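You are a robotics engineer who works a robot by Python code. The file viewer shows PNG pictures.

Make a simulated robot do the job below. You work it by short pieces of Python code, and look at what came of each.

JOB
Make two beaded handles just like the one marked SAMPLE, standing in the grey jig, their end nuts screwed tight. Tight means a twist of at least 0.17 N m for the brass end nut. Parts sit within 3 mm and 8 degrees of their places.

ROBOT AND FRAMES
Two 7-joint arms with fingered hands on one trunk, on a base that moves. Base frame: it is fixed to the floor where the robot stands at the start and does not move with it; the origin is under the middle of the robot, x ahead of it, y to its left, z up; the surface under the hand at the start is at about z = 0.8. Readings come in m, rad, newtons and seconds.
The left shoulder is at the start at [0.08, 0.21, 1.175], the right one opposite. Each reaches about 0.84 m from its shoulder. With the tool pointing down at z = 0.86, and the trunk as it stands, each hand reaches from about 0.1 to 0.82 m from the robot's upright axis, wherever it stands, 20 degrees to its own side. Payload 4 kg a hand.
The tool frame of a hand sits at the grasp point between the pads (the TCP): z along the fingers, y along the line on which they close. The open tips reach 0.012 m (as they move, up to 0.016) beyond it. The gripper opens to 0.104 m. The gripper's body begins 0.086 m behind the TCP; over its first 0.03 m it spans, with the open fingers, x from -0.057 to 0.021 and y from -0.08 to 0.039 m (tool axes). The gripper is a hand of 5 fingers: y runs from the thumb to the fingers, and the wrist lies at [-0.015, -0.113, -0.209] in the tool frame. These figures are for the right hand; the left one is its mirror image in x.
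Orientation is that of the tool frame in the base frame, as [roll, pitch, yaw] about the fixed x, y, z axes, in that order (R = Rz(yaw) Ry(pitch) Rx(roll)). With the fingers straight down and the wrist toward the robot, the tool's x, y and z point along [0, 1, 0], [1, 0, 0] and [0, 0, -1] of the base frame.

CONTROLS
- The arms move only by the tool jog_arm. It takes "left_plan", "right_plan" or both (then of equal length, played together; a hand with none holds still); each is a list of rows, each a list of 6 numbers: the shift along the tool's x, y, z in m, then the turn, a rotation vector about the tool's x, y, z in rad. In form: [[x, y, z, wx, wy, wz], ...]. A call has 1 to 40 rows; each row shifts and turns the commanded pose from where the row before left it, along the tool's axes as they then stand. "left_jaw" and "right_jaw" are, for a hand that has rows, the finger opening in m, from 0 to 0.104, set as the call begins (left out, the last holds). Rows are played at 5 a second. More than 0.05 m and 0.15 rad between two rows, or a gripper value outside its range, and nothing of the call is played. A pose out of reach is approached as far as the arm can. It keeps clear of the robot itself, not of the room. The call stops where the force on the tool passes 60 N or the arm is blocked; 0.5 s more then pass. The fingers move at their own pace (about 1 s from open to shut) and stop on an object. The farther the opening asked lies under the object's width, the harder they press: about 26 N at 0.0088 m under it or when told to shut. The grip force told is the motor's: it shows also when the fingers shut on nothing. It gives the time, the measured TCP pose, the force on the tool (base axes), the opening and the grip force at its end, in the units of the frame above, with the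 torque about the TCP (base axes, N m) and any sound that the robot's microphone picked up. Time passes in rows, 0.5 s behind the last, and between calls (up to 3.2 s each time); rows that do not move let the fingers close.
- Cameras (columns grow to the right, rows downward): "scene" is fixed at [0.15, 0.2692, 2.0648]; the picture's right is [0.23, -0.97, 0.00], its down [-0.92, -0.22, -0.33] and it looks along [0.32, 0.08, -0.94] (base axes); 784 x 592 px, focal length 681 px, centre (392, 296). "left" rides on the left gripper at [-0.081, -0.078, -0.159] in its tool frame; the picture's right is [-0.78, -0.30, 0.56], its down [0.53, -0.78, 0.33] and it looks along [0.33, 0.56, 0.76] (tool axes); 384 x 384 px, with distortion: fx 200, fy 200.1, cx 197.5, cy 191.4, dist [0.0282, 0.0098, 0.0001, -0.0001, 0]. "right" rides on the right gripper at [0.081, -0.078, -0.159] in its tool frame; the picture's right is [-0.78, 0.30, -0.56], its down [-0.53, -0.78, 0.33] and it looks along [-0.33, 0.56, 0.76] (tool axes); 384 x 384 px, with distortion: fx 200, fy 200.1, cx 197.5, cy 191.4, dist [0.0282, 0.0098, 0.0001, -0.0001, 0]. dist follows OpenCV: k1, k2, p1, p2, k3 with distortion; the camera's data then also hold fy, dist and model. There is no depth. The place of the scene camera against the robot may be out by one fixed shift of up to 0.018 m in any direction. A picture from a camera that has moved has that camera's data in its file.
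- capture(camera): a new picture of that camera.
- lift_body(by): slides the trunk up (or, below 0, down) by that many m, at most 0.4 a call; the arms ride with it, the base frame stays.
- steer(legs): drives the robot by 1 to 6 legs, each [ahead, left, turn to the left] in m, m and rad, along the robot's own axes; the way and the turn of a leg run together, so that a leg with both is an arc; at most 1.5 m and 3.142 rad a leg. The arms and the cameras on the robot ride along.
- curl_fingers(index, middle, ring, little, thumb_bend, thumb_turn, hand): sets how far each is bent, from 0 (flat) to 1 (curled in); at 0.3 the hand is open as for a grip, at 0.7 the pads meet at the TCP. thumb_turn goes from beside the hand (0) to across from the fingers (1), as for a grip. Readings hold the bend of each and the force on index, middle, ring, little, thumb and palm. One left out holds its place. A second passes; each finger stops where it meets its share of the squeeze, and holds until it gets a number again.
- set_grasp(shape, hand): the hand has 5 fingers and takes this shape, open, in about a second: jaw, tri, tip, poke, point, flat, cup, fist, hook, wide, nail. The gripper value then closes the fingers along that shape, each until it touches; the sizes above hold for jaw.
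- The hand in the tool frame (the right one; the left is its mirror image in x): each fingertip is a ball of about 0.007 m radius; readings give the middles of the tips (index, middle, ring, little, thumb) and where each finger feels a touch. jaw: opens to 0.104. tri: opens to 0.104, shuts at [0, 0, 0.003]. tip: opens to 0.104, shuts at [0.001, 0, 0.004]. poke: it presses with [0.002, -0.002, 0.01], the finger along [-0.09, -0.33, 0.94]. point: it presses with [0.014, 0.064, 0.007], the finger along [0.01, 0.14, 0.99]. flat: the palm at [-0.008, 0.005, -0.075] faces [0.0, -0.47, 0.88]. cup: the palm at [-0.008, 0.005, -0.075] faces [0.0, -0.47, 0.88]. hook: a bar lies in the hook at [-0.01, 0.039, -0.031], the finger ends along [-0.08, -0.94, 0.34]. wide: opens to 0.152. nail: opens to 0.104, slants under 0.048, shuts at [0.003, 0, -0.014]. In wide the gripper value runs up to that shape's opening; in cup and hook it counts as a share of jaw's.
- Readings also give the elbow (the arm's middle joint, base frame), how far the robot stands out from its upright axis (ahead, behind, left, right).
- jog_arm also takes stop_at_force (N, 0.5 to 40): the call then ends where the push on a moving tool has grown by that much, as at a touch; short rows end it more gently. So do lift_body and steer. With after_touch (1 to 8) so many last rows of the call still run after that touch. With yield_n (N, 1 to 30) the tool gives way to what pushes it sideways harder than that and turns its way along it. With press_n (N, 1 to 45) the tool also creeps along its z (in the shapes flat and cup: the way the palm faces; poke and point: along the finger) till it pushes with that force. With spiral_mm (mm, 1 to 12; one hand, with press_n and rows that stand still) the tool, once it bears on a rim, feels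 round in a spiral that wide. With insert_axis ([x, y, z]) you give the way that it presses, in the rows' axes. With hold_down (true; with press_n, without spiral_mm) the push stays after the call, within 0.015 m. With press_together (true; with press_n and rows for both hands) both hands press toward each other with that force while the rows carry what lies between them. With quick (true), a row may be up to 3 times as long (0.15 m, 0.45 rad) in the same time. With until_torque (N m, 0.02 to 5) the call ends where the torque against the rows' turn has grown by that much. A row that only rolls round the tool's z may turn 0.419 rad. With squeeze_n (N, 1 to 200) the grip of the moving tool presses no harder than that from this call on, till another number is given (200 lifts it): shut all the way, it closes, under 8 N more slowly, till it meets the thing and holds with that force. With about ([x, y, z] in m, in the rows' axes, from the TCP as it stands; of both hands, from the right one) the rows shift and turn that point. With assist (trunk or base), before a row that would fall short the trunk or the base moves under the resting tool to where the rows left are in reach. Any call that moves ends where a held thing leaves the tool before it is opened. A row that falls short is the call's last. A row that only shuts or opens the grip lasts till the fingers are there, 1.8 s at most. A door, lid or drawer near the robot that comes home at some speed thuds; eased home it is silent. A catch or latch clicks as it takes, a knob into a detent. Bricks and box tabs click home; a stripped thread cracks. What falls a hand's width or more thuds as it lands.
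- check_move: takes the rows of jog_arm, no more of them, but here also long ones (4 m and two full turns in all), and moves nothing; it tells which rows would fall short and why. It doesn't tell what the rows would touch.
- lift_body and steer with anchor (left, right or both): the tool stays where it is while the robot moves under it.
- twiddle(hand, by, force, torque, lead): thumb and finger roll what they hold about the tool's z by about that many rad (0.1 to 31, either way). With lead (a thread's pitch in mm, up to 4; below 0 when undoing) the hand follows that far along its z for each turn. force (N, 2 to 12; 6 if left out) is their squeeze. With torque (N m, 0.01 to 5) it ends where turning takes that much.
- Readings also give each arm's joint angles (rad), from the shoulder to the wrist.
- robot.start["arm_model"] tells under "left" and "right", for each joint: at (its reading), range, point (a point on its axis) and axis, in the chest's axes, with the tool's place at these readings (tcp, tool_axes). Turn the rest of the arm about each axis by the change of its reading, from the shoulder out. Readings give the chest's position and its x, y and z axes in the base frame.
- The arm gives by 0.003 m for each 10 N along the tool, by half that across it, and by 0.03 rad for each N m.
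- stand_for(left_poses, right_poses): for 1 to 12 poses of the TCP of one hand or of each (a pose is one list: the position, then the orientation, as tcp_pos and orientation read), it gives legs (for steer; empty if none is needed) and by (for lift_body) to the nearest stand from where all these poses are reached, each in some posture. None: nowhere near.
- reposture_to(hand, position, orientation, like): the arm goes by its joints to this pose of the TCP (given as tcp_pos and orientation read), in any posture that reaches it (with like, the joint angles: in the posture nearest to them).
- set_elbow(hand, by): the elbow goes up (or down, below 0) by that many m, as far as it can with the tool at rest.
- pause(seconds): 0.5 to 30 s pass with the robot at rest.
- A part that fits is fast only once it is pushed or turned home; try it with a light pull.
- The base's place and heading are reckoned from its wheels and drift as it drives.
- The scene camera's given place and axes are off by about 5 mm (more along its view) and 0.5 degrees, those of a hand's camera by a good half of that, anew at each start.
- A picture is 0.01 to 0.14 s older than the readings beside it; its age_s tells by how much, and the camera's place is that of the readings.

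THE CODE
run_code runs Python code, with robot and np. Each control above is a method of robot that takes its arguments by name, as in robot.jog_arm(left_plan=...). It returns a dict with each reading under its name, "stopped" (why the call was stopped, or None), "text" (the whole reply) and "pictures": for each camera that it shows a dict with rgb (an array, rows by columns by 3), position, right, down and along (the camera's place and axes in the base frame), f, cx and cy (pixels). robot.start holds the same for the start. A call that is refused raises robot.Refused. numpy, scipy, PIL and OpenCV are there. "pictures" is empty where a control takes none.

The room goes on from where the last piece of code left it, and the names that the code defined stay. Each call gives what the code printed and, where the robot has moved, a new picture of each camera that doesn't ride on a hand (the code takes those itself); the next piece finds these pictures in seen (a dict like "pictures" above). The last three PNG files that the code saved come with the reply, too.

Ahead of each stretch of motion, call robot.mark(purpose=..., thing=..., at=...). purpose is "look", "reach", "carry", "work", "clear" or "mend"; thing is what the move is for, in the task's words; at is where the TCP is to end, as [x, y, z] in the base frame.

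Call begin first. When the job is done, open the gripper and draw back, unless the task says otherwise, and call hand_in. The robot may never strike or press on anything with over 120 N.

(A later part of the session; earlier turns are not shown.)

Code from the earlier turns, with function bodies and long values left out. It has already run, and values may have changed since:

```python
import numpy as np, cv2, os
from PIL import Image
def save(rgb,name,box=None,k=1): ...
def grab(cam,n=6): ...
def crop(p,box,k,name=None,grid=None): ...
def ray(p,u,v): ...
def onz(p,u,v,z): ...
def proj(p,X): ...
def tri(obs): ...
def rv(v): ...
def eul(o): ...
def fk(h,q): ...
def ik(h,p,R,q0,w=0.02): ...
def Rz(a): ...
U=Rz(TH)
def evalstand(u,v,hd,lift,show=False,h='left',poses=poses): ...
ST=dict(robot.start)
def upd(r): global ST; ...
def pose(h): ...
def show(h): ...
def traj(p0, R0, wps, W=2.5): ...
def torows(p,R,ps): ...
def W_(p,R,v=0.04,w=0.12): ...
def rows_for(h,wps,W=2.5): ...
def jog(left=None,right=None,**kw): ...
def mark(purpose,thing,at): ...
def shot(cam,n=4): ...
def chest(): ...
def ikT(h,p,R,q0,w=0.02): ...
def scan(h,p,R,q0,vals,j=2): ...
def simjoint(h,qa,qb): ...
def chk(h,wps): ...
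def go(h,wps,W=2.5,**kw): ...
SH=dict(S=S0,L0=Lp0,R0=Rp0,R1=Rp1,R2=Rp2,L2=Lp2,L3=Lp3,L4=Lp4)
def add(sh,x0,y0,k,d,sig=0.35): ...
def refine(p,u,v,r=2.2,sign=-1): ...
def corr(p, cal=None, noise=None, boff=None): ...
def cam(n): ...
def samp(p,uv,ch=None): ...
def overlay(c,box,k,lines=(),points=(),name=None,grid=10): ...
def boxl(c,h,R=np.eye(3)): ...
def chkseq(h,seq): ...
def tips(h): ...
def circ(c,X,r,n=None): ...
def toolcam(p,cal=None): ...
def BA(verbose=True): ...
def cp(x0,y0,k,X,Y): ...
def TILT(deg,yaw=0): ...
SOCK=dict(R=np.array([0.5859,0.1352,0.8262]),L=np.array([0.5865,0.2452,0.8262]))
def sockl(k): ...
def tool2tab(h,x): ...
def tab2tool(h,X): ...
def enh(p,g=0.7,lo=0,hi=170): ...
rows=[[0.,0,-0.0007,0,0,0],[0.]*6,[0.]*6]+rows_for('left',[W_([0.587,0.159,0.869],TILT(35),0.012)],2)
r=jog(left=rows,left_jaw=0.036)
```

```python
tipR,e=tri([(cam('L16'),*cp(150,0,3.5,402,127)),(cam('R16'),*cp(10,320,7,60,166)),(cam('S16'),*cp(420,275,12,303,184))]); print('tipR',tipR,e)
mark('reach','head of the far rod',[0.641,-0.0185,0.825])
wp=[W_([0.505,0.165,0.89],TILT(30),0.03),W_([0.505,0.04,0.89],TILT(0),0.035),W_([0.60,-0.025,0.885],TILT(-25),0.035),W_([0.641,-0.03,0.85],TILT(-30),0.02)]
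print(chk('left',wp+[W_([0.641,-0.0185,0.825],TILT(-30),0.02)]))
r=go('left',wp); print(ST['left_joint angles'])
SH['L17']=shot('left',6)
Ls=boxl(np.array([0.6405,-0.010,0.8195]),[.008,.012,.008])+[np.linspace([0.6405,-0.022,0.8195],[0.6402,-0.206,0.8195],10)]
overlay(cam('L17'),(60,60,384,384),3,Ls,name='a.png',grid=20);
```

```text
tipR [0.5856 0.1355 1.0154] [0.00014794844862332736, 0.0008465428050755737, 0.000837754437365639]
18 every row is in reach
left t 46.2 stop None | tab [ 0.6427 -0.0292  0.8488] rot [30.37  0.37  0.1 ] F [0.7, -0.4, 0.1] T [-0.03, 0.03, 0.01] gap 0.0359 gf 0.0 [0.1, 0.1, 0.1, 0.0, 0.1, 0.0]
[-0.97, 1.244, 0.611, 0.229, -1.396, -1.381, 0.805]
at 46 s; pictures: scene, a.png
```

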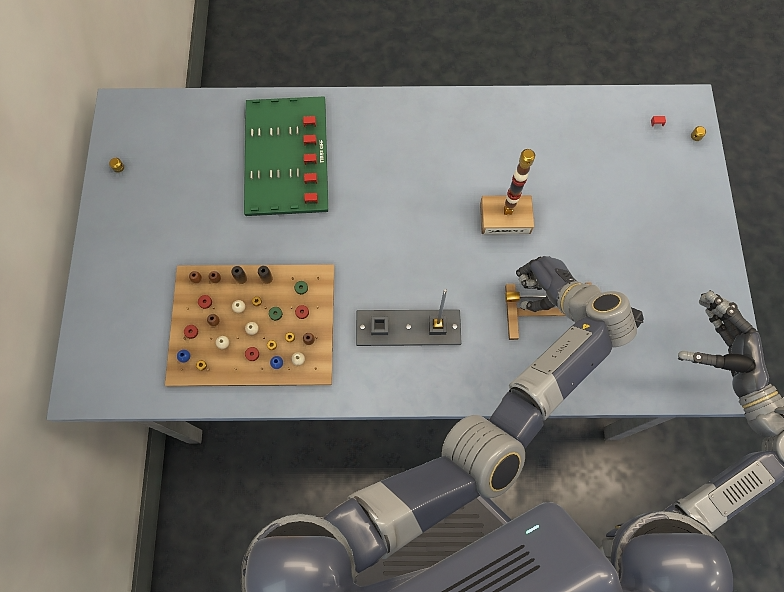

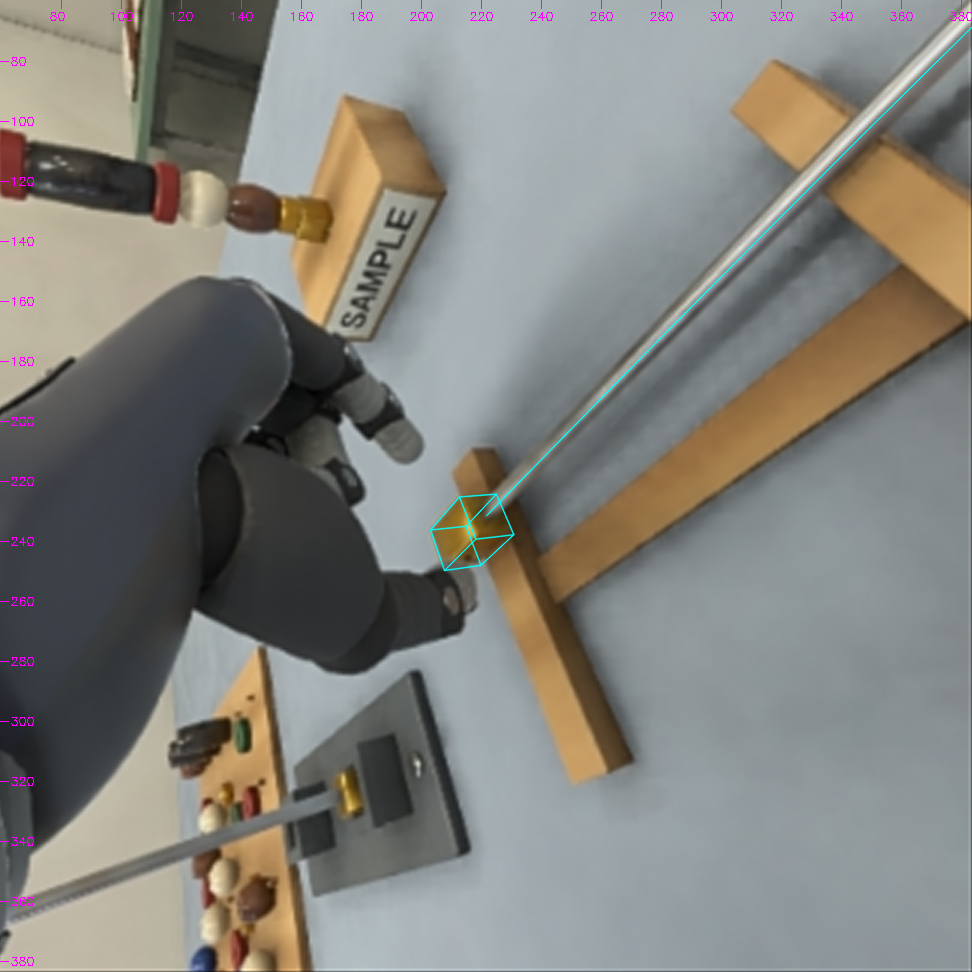

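```python
r=go('left',[W_([0.641,-0.0183,0.8255],TILT(-30),0.008)],W=1.5,stop_at_force=4)
r=jog(left=[[0.]*6],left_jaw=0.0); print(r['left_fingertips'],r.get('left_touch'))
SH['L18']=shot('left',4)
mark('carry','rod to the left socket of the grey jig',[0.587,0.248,0.84])
r=go('left',[W_([0.641,-0.0183,0.845],TILT(-25),0.008)],W=2)
print(r.get('left_touch'))
SH['L19']=shot('left',4); SH['R19']=shot('right',4)
Image.fromarray(np.hstack([crop(SH[k],(170,0,384,290),3,None,20) for k in('L18','L19')])).save('a.png')
crop(SH['R19'],(100,240,280,384),5,'b.png',20);
```

```text
left t 47.8 stop None | tab [ 0.64   -0.02    0.8247] rot [29.85 -0.06  0.3 ] F [-1.0, -0.5, -0.2] T [0.01, 0.0, 0.04] gap 0.0359 gf 0.1 [0.0, 0.0, 0.1, 0.0, 0.0, 0.0]
left t 49.5 stop None | tab [ 0.6399 -0.0201  0.8248] rot [29.85 -0.06  0.3 ] F [0.0, -0.2, 0.4] T [-0.03, -0.01, 0.02] gap 0.0093 gf 25.9 [25.3, 0.0, 0.1, 0.0, 25.4, 0.1]
[[-0.0002, 0.0135, 0.0042], [0.0073, -0.0044, -0.053], [0.0261, -0.0086, -0.0603], [0.0355, -0.0081, -0.0672], [0.0006, -0.0115, 0.0032]] [[-0.0015, 0.0091, 0.0037], None, None, None, [0.0004, -0.007, 0.0031]]
left t 51.0 stop None | tab [ 0.6418 -0.0163  0.847 ] rot [25.15  0.21 -0.38] F [-0.4, -0.4, -0.8] T [0.02, 0.06, 0.01] gap 0.0092 gf 25.6 [25.0, 0.0, 0.0, 0.0, 24.9, 0.1]
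[[-0.0007, 0.0089, 0.0039], None, None, None, [0.0007, -0.0066, 0.0023]]
at 51 s; pictures: scene, a.png, b.png
```

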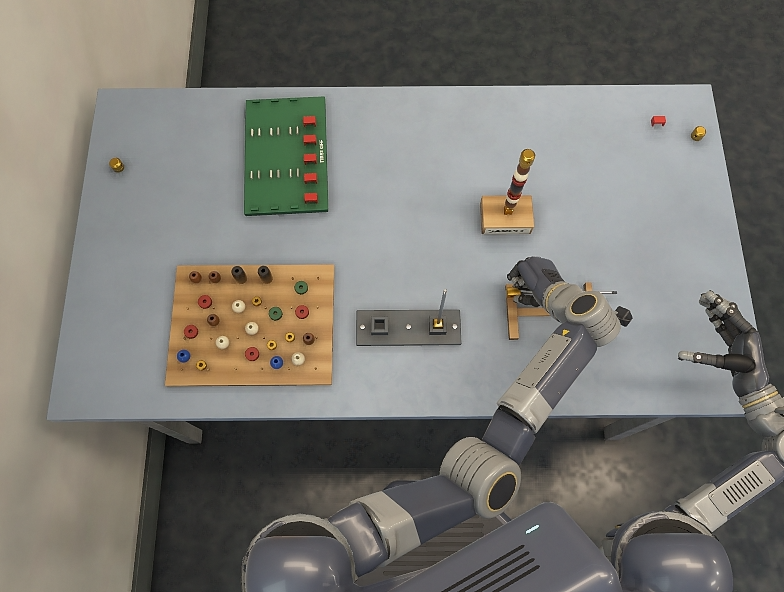

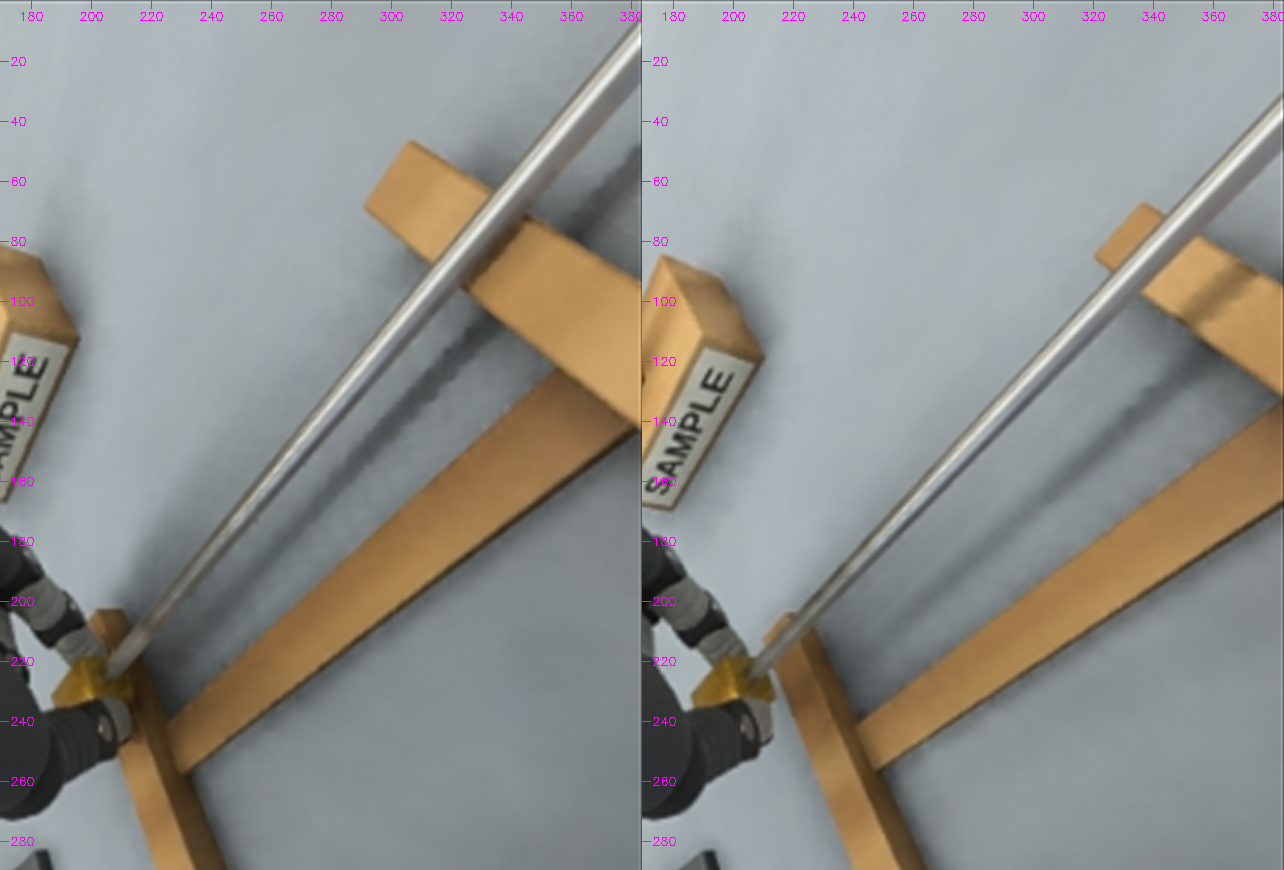

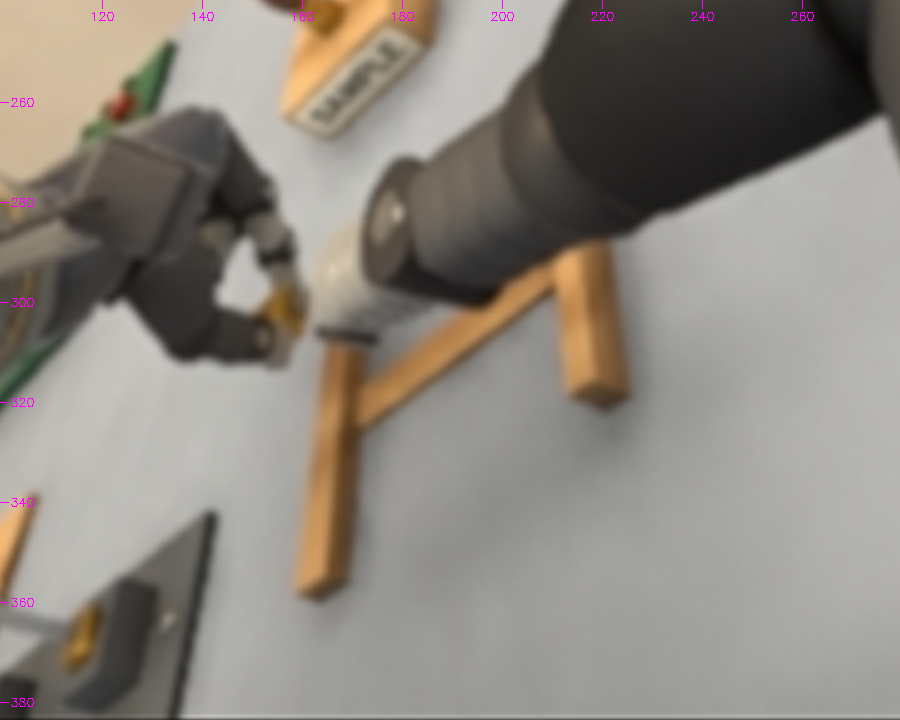

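```python
wp=[W_([0.57,-0.02,0.875],TILT(15),0.03,0.12),W_([0.50,0.0,0.885],TILT(62),0.03,0.12),W_([0.50,0.22,0.885],TILT(62),0.03),W_([0.535,0.25,0.88],TILT(62),0.015)]
r=go('left',wp); print(ST['left_joint angles'],r.get('left_touch'))
SH['L20']=shot('left',4); SH['R20']=shot('right',4); SH['S20']=shot('scene',4)
crop(SH['L20'],(0,0,384,384),2.5,'a.png',20); crop(SH['S20'],(300,260,470,400),6,'b.png',20);
```

```text
left t 57.2 stop None | tab [0.5325 0.2497 0.8773] rot [-62.22  -0.14   0.31] F [0.0, -0.6, -0.7] T [0.02, 0.0, 0.03] gap 0.0092 gf 25.5 [24.2, 0.1, 0.1, 0.1, 24.1, 0.0]
[-1.506, -0.836, 1.208, 1.803, 1.773, -0.562, 0.136] [[-0.0012, 0.0092, 0.0041], None, None, None, [0.0003, -0.0071, 0.0033]]
at 57 s; pictures: scene, a.png, b.png
```

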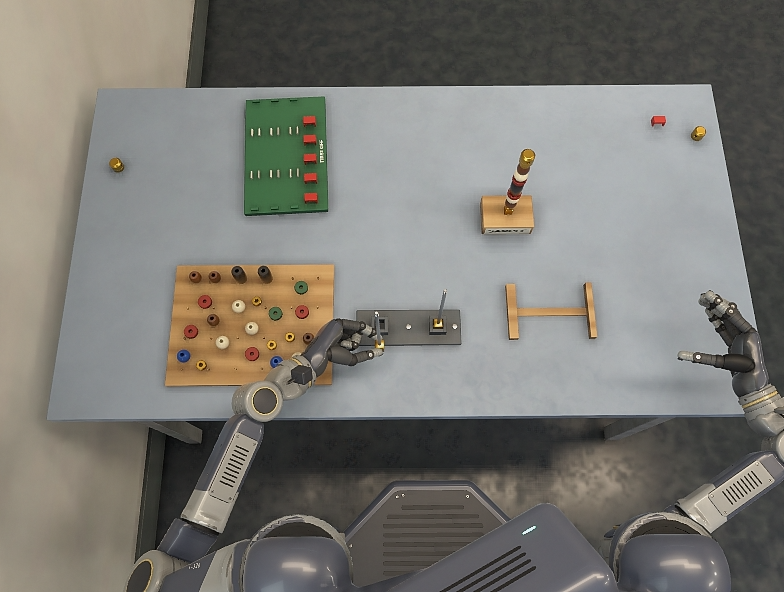

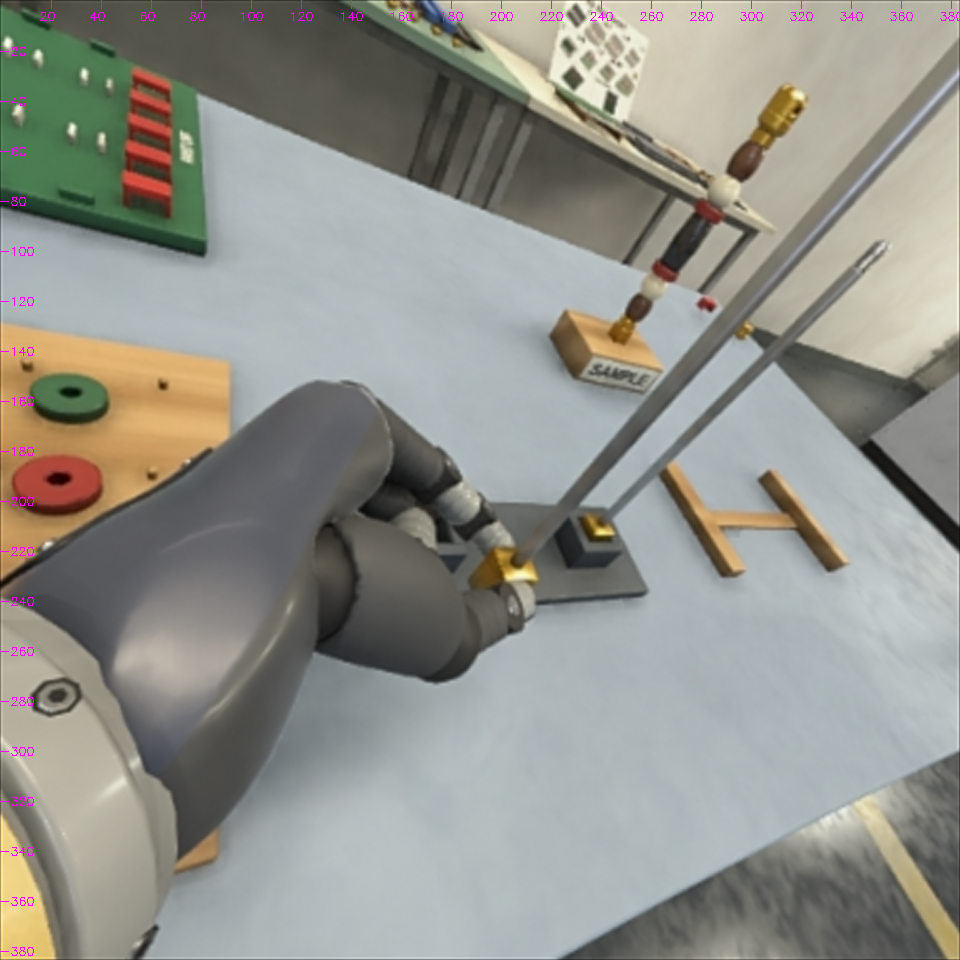

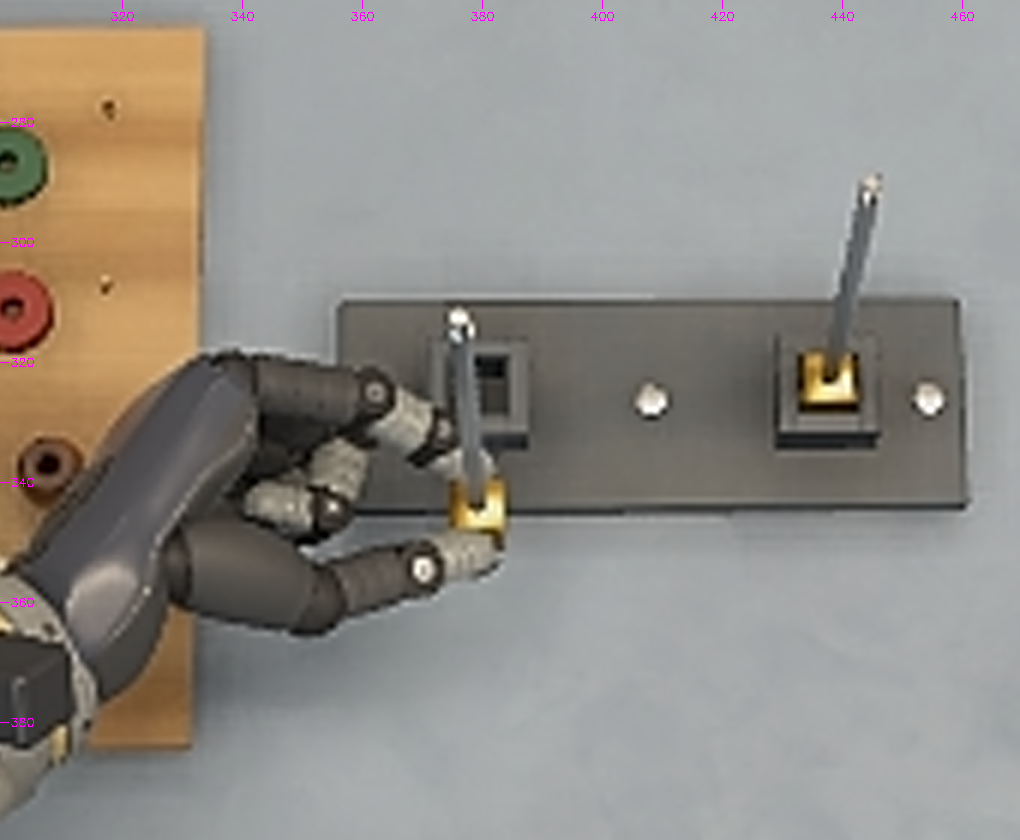

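```python
b,e=tri([(cam('L20'),*cp(0,0,2.5,517,561)),(cam('S20'),*cp(300,260,6,478,504))]); print('base',b,e)
t=onz(cam('S20'),*cp(300,260,6,459,317),b[2]+0.184); print('tip',t,np.degrees((t-b)[:2]/0.184))
p18,R18=SH['L18']['tcp']; hx=R18.T@(U@np.array([0.641,-0.022,0.820])-p18); print('from grasp',tool2tab('left',hx))
hc=tool2tab('left',hx)-[0,0,0.012]
Ls=sockl('L')+boxl(hc,[.008,.008,.012])+[np.linspace(hc,hc+[0,0,0.195],12)]
a1=overlay(cam('L20'),(170,195,240,255),11,Ls); a0=crop(cam('L20'),(170,195,240,255),11,None,10)
Image.fromarray(np.hstack([a0,a1])).save('a.png')
overlay(cam('S20'),(355,305,400,360),14,Ls,name='b.png');overlay(cam('L20'),(184,0,384,250),3,Ls,name='c.png');
```

```text
base [0.5325 0.2445 0.8862] [0.0007876054490930849, 0.0007876054490929413]
tip [0.532  0.2456 1.0702] [-0.1524  0.3242]
from grasp [0.5337 0.245  0.8794]
at 57 s; pictures: a.png, b.png, c.png
```

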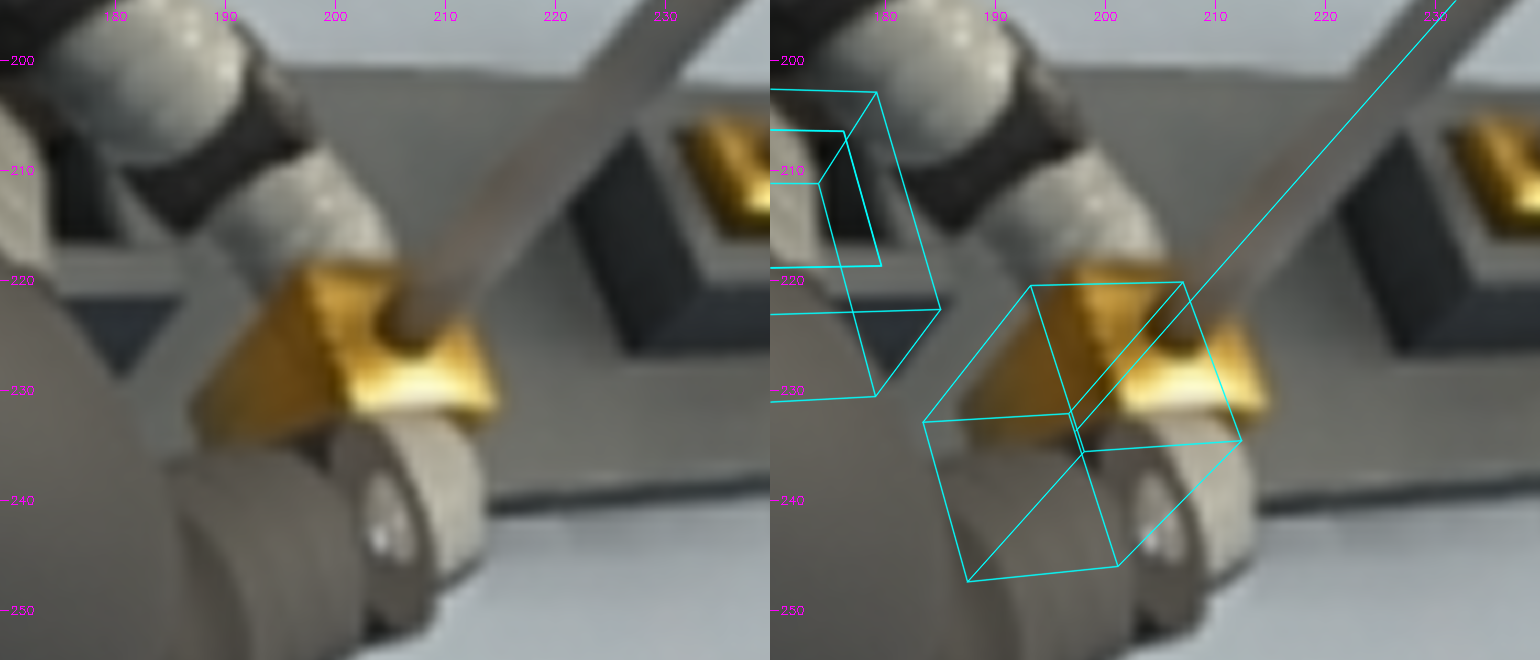

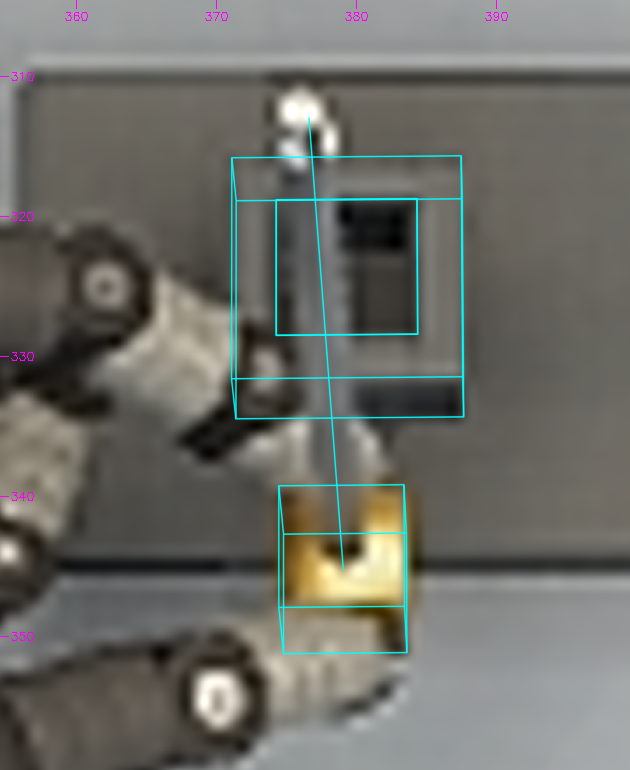

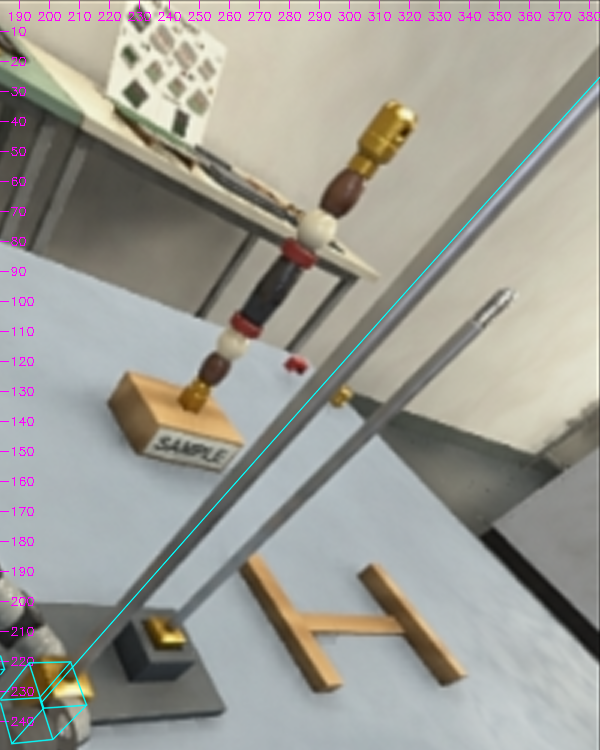

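```python
hx=tab2tool('left',[0.533,0.2447,0.871])
r=go('left',[W_([0.5857,0.25,0.866],TILT(62),0.018),W_([0.5857,0.25,0.852],TILT(62),0.007)],W=2)
SH['L21']=shot('left',6); SH['S21']=shot('scene',6)
hc=tool2tab('left',hx); print(hc)
SOCK['L'][:]=[0.586,0.2452,0.828]; SOCK['R'][:]=[0.5856,0.1352,0.828]
Ls=sockl('L')+boxl(hc,[.008,.008,.012])
a1=overlay(enh(cam('L21'),1,10,170),(160,205,230,265),11,Ls); a0=crop(enh(cam('L21'),1,10,170),(160,205,230,265),11,None,10)
Image.fromarray(np.hstack([a0,a1])).save('a.png')
Image.fromarray(np.hstack([crop(cam('S21'),(360,280,400,345),14,None,10),overlay(cam('S21'),(360,280,400,345),14,Ls)])).save('b.png')
```

```text
left t 59.3 stop None | tab [0.5853 0.2498 0.8519] rot [-61.71  -0.04  -0.24] F [0.6, -0.3, -0.2] T [0.0, -0.02, 0.01] gap 0.0092 gf 26.1 [24.2, 0.0, 0.0, 0.1, 24.1, 0.1]
[0.5858 0.2448 0.8456]
at 59 s; pictures: scene, a.png, b.png
```

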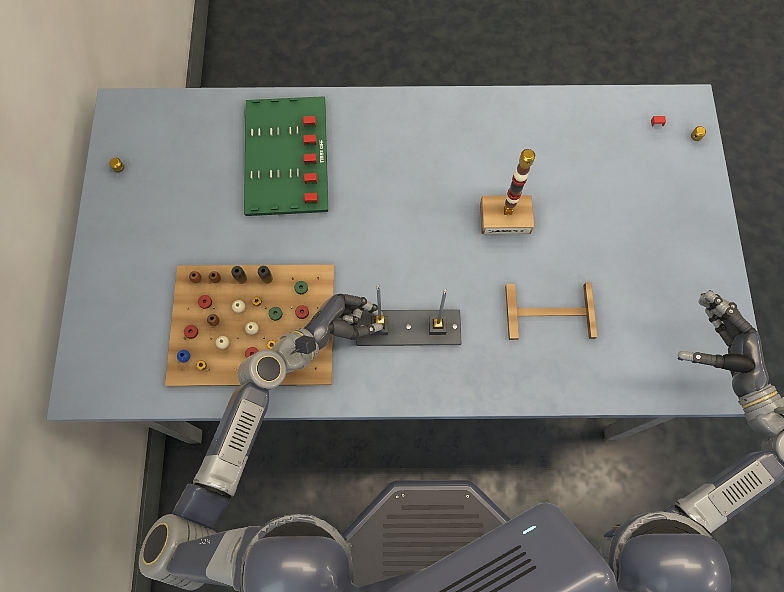

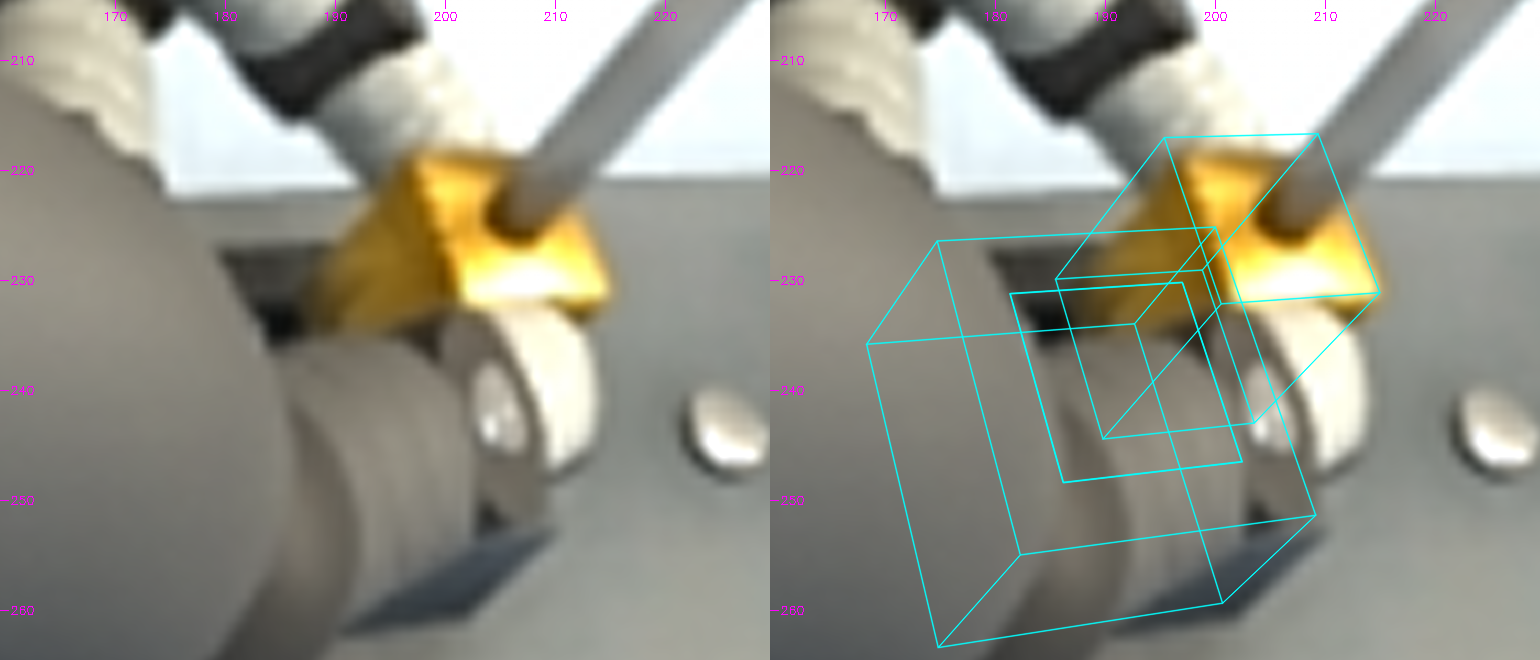

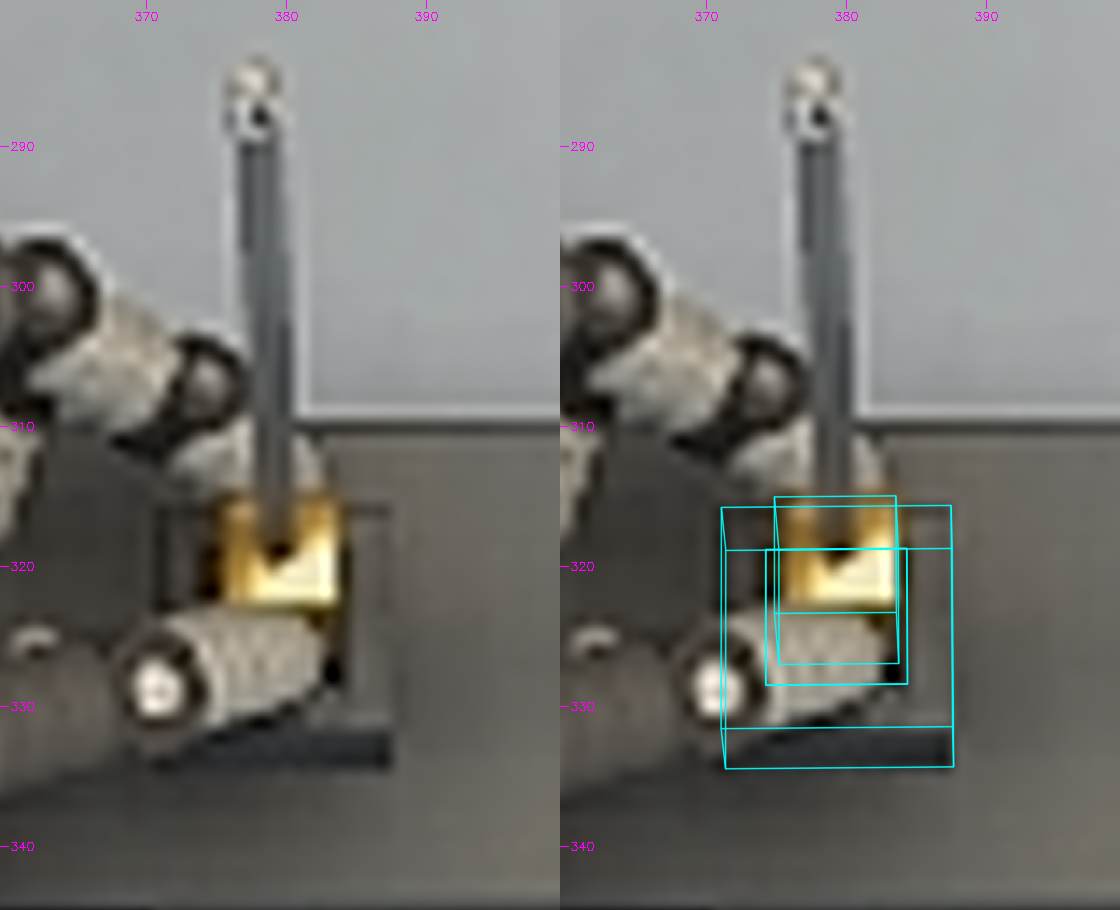

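```python
r=go('left',[W_([0.5856,0.2504,0.8395],TILT(62),0.004)],W=1,stop_at_force=4)
SH['L22']=shot('left',6); SH['S22']=shot('scene',6)
crop(enh(cam('L22'),1,10,170),(160,205,230,265),9,'a.png',10); crop(cam('S22'),(360,280,400,345),10,'b.png',10);
```

```text
left t 60.7 stop stopped in row 5 (left hand): the force on the tool changed by as much as was asked; the commanded pose now lies on the row's line, as far along as the tool got | tab [0.5871 0.2516 0.8443] rot [-62.17  -0.09  -0.21] F [0.8, 0.5, -0.9] T [0.05, -0.03, -0.03] gap 0.0092 gf 25.6 [24.2, 0.1, 0.0, 0.0, 24.1, 0.1]
at 61 s; pictures: scene, a.png, b.png
```

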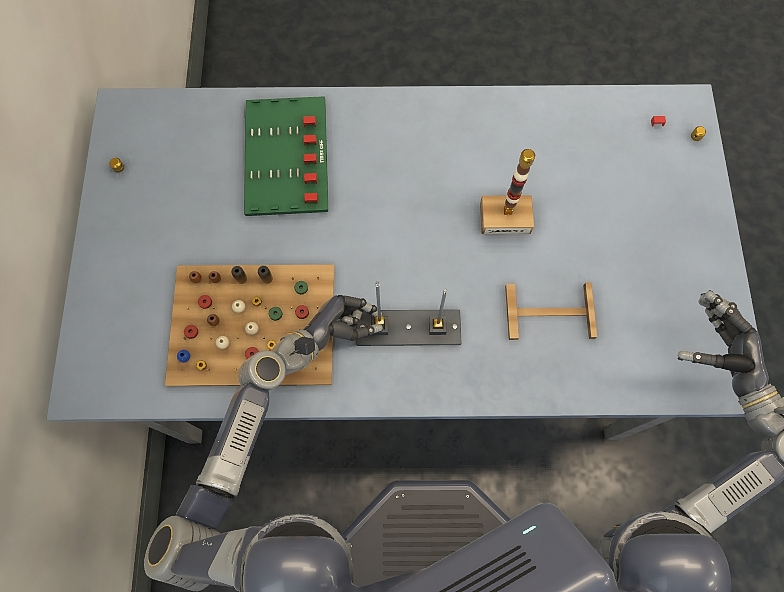

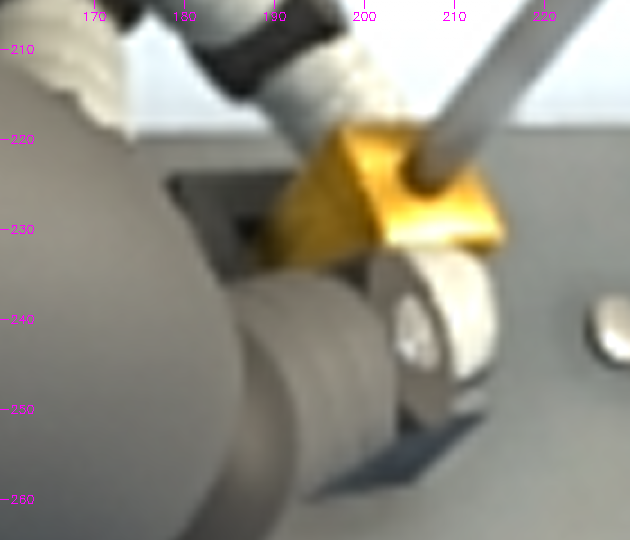

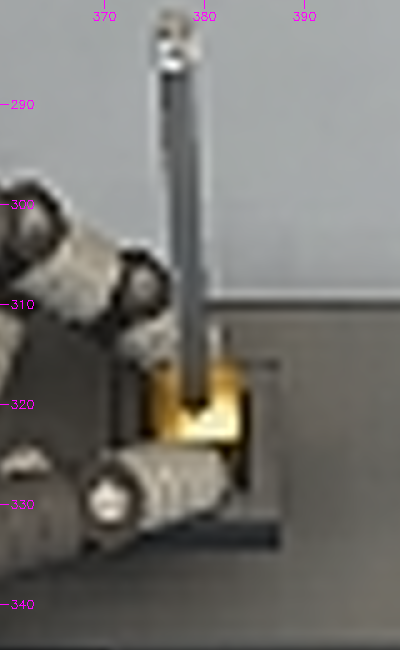

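```python
r=go('left',[W_([0.5866,0.251,0.8385],TILT(62),0.003)],W=1,stop_at_force=5)
SH['L23']=shot('left',6); SH['S23']=shot('scene',6)
crop(enh(cam('L23'),1,10,170),(160,205,230,265),9,'a.png',10); crop(cam('S23'),(360,280,400,345),10,'b.png',10);
```

```text
left t 61.7 stop None | tab [0.5869 0.2504 0.8406] rot [-62.17  -0.09  -0.21] F [-0.9, 0.6, -0.8] T [-0.01, 0.0, 0.01] gap 0.0092 gf 26.2 [24.3, 0.1, 0.0, 0.0, 24.3, 0.0]
at 62 s; pictures: scene, a.png, b.png
```

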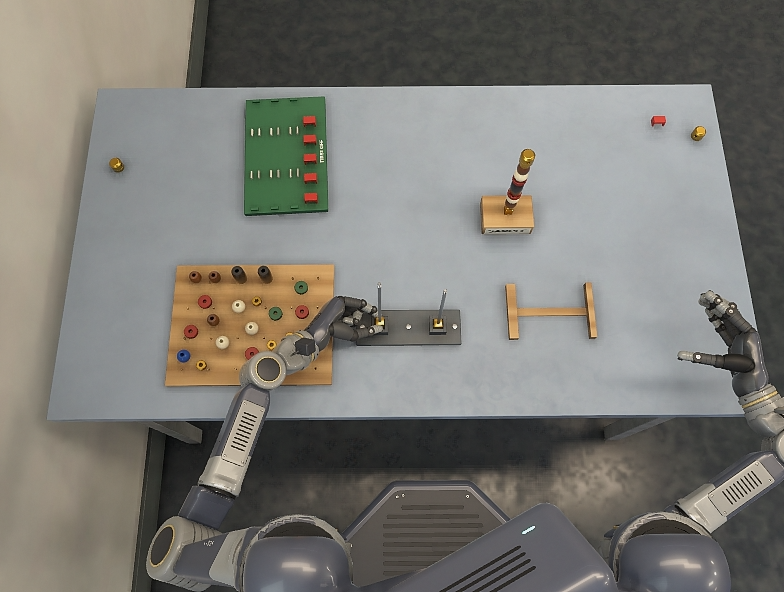

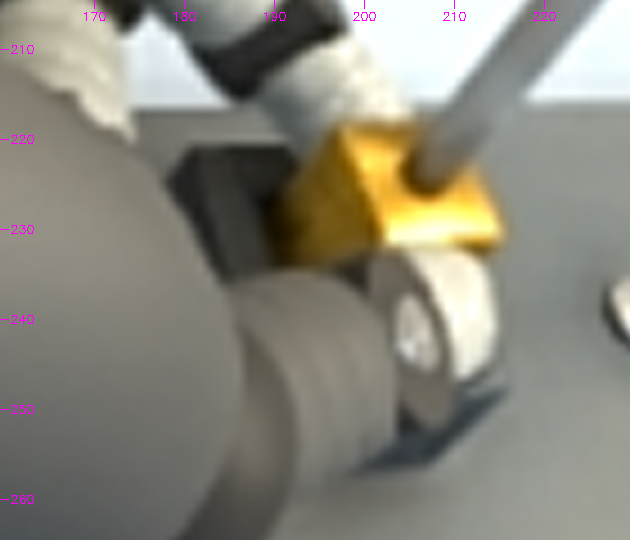

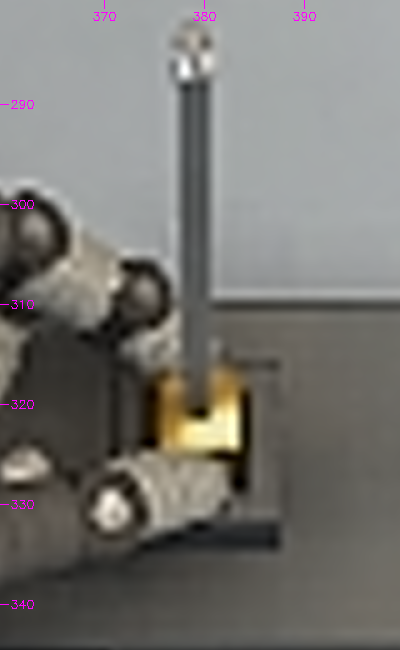

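```python
mark('clear','rod in the left socket',[0.58,0.30,0.89])
rows=[[0.]*6]*3+rows_for('left',[W_([0.586,0.275,0.86],TILT(58),0.012),W_([0.58,0.31,0.90],TILT(40),0.025)],2)
t=robot.check_move(left_plan=rows)['text'].split('\n')[0]; assert t.startswith('every'),t
r=jog(left=rows,left_jaw=0.036); print(ST['left_joint angles'])
SH['L24']=shot('left',6); SH['S24']=shot('scene',8)
crop(SH['L24'],(0,0,384,384),2.2,'a.png',20)
c=cam('L8'); ax=np.array([0.8152,-0.011])
o=overlay(c,(150,0,210,165),8,[np.array([[ax[0]-.0,ax[1]-.016,z],[ax[0],ax[1]-(.026 if i%5==0 else .02),z]]) for i,z in enumerate(np.arange(0.83,1.06,0.01))],name='b.png',grid=None)
```

```text
left t 65.3 stop None | tab [0.5804 0.3093 0.8991] rot [-39.71   0.13   0.38] F [0.0, 0.1, -0.5] T [-0.05, -0.02, 0.04] gap 0.0352 gf 0.1 [0.0, 0.0, 0.0, 0.0, 0.0, 0.1]
[-1.74, -0.948, 1.567, 1.813, 1.3, -0.857, 0.513]
at 65 s; pictures: scene, a.png, b.png
```

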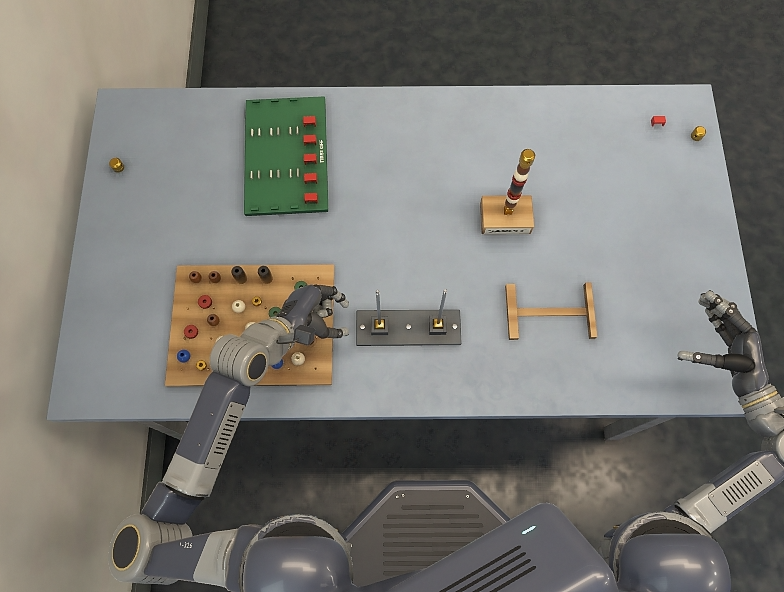

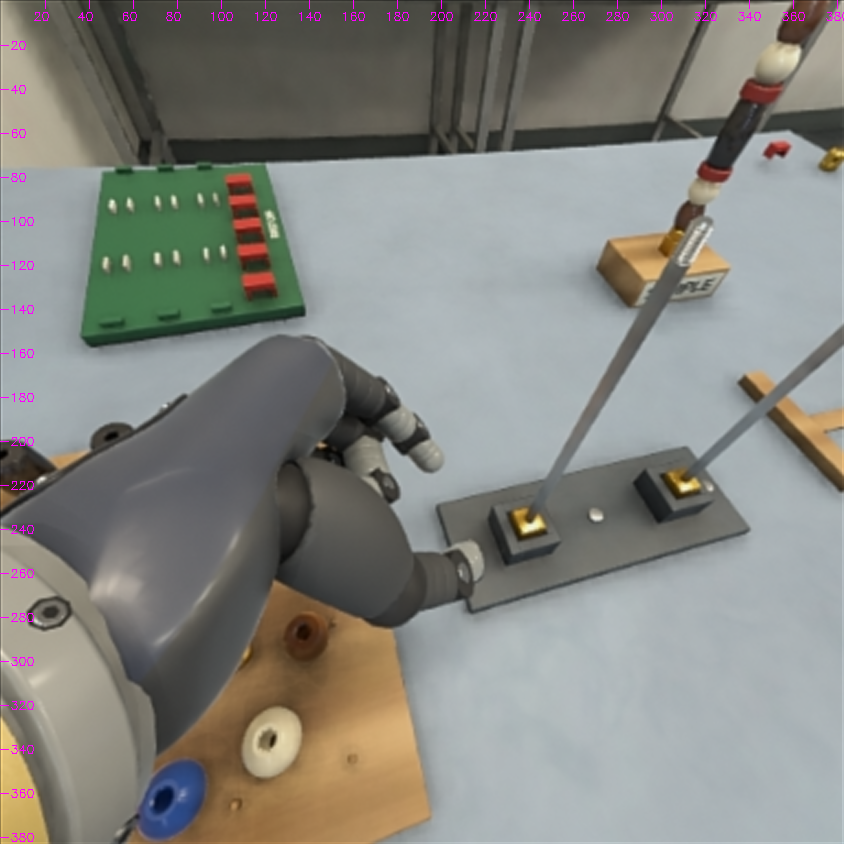

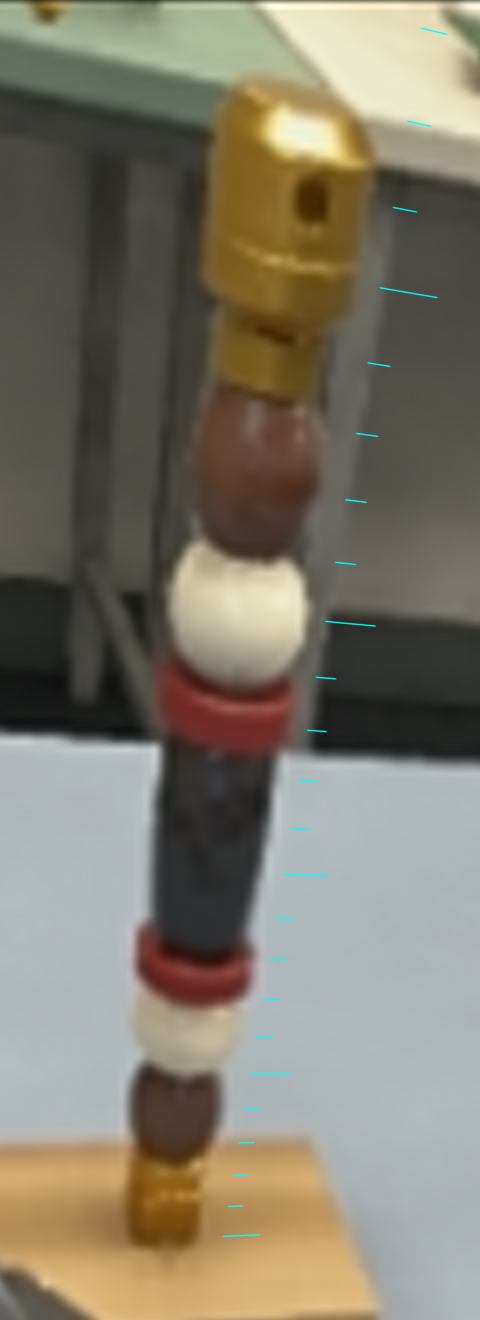

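```python
def prof(t):
    if t=='bs': return np.array([[0,.0078],[.008,.0078]])
    if t=='rd' or t=='gr': return np.array([[0,.013],[.008,.013]])
    if t=='br': z=np.linspace(0,.026,9); return np.c_[z,.0105*np.sqrt(1-((z-.013)/.0165)**2)]
    if t=='wh' or t=='bl': z=np.linspace(0,.022,11); return np.c_[z,np.sqrt(.0125**2-(z-.011)**2)]
    if t=='bk': z=np.linspace(0,.044,7); return np.c_[z,.0105-.0015*((z-.022)/.022)**2]
    if t=='nut': return np.array([[0,.012],[.024,.012],[.027,.009]])
PROF={t:prof(t) for t in ('bs','rd','gr','br','wh','bl','bk','nut')}
ANG=np.linspace(0,2*np.pi,36,endpoint=False)
def solid(t,b,ax=(0,0,1)):
    ax=np.array(ax,float); ax/=np.linalg.norm(ax); e1=np.cross([0,1,0],ax); e1/=np.linalg.norm(e1); e2=np.cross(ax,e1)
    P=PROF[t]; ring=np.cos(ANG)[:,None]*e1+np.sin(ANG)[:,None]*e2
    return (np.array(b)+P[:,0,None,None]*ax+P[:,1,None,None]*ring[None]).reshape(-1,3)
def hull(c,t,b,ax=(0,0,1)): return cv2.convexHull(proj(c,solid(t,b,ax)).astype(np.float32))[:,0]
def draw(o,box,k,poly,col=(0,255,255),closed=True):
    cv2.polylines(o,[np.round(((np.array(poly)-box[:2])*k+(k-1)/2)*16).astype(np.int32)],closed,col,1,cv2.LINE_AA,4)
ORDER=['bs','br','wh','rd','bk','rd','wh','br','bs']
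def stack(c,box,k,b,items):
    o=crop(c,box,k); b=np.array(b,float)
    for t in items:
        draw(o,box,k,hull(c,t,b)); b[2]+=PROF[t][-1,0]
    return o
b0=[0.8155,-0.0115,0.8445]
Image.fromarray(stack(cam('L8'),(150,0,210,165),8,b0,ORDER+['nut'])).save('a.png')
Image.fromarray(stack(cam('L17'),(0,85,180,155),8,b0,ORDER+['nut'])).save('b.png')
```

```text
at 65 s; pictures: a.png, b.png
```

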